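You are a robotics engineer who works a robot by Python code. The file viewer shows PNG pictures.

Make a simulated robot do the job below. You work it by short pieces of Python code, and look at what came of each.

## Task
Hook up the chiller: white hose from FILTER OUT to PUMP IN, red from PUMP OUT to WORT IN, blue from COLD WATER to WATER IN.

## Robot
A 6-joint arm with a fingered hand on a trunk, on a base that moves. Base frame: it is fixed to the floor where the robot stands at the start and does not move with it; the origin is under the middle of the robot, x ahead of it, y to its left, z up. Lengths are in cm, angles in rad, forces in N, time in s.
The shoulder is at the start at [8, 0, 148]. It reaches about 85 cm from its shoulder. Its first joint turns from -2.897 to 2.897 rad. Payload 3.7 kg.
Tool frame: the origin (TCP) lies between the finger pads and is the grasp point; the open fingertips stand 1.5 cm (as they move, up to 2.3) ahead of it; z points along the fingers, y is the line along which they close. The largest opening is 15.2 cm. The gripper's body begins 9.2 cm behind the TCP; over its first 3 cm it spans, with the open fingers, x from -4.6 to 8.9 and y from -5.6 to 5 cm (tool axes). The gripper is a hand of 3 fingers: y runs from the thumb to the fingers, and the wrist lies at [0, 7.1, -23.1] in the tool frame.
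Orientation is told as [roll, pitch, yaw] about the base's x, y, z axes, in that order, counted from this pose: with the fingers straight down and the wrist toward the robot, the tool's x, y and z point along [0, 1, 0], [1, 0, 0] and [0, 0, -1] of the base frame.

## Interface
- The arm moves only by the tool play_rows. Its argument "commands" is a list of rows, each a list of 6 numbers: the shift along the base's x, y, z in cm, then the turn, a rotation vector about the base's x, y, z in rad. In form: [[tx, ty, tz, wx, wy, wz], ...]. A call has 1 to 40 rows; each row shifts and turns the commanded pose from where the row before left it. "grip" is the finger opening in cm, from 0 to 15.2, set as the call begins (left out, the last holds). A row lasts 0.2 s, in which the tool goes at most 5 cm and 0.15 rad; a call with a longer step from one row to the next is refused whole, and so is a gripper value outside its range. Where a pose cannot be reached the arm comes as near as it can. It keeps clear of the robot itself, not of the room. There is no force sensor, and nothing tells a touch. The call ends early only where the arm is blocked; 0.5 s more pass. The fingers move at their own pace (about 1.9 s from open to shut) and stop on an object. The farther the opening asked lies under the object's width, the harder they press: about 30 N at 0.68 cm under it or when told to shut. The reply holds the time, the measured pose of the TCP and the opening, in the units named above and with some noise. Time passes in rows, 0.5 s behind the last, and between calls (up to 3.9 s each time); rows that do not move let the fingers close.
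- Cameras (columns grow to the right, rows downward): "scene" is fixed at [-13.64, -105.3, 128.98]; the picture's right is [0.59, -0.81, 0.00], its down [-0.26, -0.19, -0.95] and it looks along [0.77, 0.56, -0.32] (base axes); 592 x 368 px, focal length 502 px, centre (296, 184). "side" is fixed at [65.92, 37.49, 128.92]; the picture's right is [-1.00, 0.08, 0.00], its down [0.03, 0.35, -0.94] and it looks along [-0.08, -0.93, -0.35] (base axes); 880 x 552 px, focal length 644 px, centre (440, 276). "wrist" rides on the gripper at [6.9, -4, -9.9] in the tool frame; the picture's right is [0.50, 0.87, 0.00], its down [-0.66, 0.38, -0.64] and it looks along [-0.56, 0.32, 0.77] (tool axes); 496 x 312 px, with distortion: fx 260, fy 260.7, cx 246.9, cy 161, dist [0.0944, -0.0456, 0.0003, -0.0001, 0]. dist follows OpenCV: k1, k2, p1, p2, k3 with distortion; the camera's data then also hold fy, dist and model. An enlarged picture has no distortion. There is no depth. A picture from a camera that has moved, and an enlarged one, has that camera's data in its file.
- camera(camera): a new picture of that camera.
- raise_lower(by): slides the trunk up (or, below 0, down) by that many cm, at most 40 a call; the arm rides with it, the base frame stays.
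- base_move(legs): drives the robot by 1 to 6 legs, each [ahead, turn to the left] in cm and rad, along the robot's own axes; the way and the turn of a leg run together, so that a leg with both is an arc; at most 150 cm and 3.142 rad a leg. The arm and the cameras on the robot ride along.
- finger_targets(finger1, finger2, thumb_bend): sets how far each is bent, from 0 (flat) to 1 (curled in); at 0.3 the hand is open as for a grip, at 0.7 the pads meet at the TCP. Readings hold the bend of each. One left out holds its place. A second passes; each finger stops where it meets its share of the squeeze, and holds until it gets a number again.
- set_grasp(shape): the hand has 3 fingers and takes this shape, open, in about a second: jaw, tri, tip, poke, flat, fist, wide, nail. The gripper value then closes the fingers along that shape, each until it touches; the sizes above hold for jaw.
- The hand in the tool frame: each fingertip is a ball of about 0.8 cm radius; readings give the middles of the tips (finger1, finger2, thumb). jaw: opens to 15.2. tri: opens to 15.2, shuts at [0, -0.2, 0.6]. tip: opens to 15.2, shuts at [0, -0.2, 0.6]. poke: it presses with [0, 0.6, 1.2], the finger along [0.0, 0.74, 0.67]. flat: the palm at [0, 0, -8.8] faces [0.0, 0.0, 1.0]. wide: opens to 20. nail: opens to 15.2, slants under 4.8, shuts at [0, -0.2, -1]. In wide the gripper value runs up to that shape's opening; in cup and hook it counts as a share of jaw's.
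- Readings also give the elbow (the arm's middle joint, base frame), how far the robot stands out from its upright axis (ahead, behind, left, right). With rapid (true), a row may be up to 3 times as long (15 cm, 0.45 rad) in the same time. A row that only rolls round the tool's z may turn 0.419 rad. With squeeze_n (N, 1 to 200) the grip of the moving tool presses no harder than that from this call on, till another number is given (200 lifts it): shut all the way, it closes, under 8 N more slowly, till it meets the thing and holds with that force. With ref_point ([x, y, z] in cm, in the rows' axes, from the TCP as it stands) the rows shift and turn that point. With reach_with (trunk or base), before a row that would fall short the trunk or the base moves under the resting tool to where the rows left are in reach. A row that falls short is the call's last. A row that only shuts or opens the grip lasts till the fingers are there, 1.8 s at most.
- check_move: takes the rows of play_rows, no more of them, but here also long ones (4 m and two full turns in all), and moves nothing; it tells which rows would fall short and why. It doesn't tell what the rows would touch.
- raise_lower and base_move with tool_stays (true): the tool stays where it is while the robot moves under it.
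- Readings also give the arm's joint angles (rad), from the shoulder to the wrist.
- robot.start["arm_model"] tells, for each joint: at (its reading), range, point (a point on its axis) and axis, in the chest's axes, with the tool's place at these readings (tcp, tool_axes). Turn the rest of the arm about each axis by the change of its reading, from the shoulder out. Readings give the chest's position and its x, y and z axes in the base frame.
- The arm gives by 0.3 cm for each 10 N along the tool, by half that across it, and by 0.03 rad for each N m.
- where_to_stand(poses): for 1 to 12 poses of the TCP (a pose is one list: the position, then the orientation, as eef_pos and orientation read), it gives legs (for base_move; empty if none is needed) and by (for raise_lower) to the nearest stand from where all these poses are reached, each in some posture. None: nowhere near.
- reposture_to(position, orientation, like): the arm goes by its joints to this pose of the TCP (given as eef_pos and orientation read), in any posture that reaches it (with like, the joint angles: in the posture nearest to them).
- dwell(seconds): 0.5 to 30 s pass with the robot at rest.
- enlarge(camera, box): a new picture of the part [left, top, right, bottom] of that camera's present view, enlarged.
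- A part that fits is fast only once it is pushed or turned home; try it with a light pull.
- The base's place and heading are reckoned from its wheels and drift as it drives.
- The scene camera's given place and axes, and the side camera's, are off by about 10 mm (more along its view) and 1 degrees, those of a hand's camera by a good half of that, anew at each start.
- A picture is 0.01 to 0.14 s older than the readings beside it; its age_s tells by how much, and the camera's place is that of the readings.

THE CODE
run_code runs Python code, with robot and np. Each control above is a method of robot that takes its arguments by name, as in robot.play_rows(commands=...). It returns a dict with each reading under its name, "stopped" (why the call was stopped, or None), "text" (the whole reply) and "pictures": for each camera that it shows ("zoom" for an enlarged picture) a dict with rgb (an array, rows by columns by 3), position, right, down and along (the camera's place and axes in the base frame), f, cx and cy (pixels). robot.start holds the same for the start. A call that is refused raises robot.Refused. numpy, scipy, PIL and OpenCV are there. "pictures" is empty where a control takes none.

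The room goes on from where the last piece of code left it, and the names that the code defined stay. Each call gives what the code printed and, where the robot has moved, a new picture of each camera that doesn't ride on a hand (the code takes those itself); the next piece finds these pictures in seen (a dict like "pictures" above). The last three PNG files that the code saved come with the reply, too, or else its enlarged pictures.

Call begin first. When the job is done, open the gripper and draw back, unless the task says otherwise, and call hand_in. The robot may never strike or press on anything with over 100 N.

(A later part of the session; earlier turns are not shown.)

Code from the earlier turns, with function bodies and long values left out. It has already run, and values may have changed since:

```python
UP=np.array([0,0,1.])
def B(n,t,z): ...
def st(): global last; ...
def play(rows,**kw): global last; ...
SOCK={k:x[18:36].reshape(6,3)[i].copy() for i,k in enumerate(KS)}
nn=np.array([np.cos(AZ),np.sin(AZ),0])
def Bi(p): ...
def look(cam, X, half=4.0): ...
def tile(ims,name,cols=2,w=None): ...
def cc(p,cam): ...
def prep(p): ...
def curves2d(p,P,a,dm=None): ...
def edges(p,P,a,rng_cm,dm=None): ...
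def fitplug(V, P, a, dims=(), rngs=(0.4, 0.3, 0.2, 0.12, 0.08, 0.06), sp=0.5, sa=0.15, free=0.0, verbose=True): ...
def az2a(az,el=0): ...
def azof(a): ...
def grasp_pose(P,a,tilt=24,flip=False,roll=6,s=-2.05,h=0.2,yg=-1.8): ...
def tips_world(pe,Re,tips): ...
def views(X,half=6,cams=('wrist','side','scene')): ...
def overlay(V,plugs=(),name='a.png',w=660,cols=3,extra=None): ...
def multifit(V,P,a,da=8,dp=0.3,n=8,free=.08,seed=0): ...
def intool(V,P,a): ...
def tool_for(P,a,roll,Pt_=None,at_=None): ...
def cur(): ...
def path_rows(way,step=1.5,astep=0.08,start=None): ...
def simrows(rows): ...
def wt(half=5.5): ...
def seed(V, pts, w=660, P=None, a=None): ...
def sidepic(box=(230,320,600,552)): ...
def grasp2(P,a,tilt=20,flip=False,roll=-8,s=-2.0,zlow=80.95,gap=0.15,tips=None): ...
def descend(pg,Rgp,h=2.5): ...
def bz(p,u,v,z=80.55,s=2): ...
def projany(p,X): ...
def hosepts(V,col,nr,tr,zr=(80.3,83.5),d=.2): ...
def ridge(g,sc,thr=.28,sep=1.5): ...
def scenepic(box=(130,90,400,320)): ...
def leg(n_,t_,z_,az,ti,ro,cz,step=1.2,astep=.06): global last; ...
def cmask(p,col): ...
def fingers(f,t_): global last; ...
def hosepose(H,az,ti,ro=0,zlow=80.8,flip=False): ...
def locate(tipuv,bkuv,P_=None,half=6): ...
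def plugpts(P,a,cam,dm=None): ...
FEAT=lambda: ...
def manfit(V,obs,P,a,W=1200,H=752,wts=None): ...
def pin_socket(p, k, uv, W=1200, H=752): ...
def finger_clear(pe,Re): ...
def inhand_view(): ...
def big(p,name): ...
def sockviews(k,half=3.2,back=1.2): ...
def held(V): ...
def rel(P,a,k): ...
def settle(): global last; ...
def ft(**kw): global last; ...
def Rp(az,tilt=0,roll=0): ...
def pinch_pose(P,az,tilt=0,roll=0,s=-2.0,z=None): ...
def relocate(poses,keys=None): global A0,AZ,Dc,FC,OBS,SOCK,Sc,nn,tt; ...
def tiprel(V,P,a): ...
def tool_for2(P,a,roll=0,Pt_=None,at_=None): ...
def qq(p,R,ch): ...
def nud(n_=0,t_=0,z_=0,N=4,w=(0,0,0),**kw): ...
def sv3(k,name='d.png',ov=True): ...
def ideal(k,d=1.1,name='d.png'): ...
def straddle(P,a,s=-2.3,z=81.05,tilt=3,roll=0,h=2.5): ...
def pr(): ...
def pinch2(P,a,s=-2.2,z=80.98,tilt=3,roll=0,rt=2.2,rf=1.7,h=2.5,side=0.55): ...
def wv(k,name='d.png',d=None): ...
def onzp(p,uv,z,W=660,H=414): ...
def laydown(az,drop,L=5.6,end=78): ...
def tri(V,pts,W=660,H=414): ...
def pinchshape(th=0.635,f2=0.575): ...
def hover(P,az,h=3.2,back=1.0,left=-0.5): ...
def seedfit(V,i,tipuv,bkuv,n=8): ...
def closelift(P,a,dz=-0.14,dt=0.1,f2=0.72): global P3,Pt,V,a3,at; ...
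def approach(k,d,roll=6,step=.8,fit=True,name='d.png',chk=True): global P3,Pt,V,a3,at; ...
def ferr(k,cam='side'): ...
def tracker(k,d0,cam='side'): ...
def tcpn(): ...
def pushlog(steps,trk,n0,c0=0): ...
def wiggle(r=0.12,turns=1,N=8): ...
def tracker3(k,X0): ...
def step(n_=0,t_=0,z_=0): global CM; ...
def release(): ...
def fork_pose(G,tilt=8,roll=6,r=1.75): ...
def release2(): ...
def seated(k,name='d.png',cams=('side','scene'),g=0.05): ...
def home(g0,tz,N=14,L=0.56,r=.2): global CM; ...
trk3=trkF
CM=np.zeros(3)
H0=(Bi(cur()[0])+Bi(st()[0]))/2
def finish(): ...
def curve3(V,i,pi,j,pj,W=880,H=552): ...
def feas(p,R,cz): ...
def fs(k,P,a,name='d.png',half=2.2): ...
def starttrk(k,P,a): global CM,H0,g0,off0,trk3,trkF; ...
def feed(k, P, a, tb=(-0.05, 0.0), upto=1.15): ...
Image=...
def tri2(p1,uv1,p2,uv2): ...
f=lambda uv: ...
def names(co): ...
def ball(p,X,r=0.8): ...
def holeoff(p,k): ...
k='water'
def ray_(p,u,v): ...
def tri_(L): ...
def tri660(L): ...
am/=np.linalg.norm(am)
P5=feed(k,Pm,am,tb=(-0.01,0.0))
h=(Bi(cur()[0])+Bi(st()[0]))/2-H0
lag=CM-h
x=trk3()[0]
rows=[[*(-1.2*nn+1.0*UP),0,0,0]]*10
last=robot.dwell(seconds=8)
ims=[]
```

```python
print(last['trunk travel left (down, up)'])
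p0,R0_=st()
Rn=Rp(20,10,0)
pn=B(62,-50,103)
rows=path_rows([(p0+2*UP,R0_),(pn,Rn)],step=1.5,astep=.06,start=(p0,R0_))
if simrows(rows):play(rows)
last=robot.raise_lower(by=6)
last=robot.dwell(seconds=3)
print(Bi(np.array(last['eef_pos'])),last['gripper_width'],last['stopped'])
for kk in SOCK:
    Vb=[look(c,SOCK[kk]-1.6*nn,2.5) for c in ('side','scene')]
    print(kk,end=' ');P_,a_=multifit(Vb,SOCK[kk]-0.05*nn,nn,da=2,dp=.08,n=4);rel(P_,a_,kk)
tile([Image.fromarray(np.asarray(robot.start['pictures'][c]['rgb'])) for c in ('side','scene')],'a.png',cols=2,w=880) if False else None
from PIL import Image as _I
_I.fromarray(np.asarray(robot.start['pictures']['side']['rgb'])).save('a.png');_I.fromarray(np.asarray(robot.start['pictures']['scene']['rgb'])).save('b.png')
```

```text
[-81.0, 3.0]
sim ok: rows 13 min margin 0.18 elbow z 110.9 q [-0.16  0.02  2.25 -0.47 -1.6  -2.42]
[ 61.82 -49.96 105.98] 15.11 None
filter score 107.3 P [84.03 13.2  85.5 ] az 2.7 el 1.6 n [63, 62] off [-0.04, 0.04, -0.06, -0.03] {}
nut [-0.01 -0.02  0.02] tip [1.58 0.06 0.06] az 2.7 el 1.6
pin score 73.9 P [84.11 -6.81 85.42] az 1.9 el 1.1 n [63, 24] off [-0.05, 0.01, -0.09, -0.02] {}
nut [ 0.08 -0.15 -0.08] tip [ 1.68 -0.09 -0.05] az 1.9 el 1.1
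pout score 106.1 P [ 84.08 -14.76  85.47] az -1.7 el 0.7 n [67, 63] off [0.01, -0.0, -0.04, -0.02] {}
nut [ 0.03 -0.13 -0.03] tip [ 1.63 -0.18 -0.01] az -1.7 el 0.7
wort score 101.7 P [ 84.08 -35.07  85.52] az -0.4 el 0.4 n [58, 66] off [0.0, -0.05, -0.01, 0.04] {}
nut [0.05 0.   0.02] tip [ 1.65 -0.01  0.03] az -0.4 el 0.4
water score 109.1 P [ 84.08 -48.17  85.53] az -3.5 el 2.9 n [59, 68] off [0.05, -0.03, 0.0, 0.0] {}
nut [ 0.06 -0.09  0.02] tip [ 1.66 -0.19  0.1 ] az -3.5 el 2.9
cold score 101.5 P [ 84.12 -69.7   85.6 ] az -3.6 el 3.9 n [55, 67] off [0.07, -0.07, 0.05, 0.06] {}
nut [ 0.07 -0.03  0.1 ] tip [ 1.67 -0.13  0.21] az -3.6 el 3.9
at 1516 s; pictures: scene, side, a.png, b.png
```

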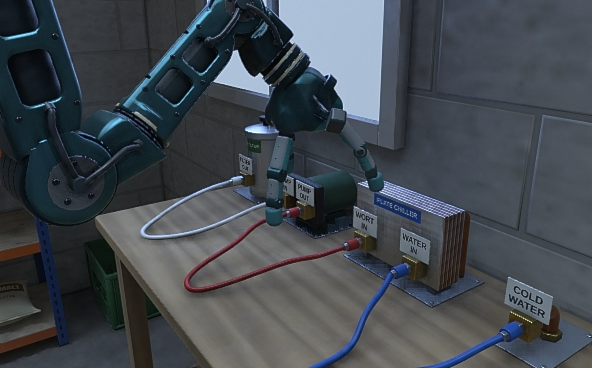

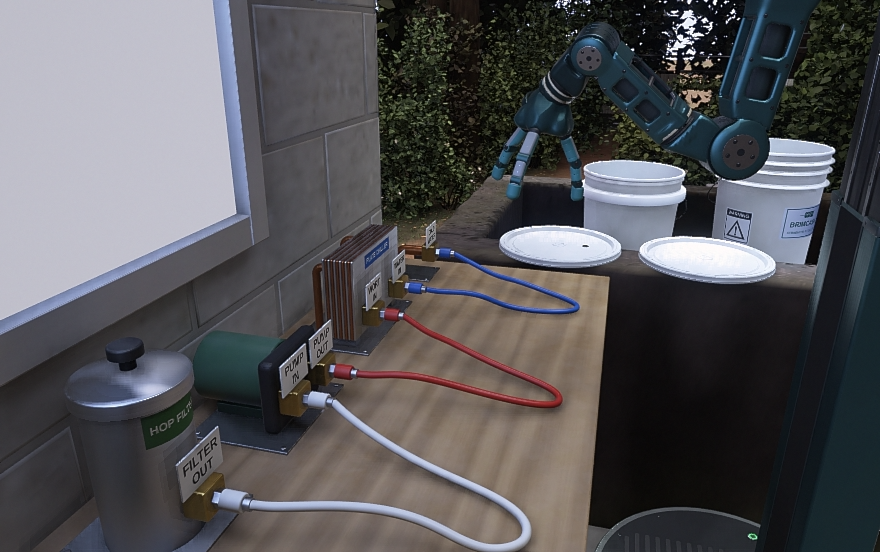

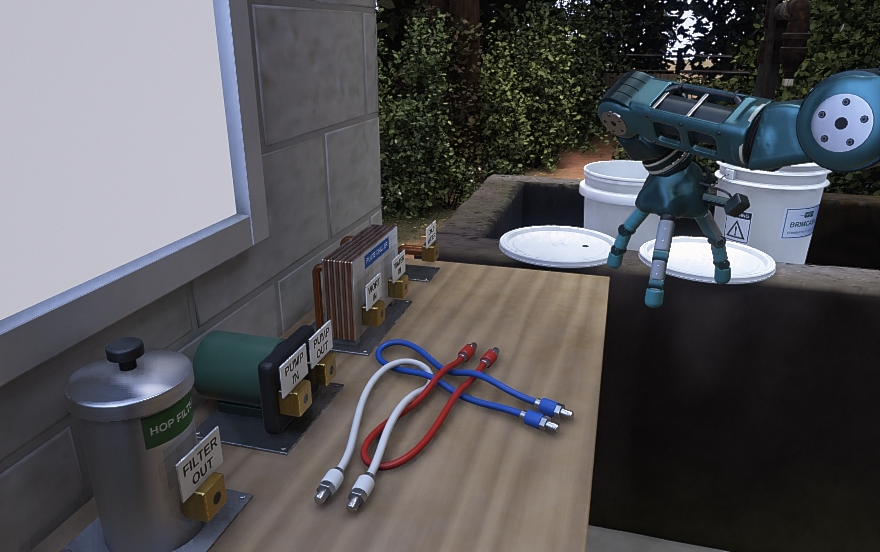

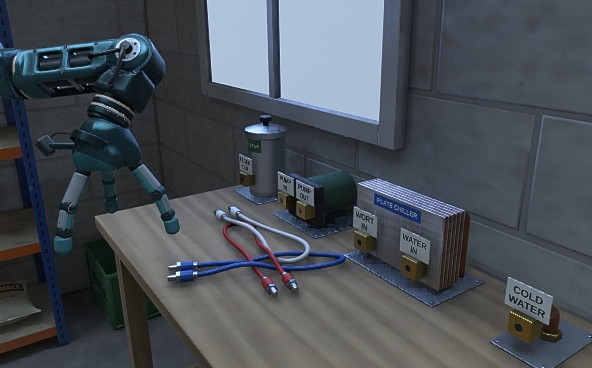

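Request:
hand_in()

```text
Handed in.
```

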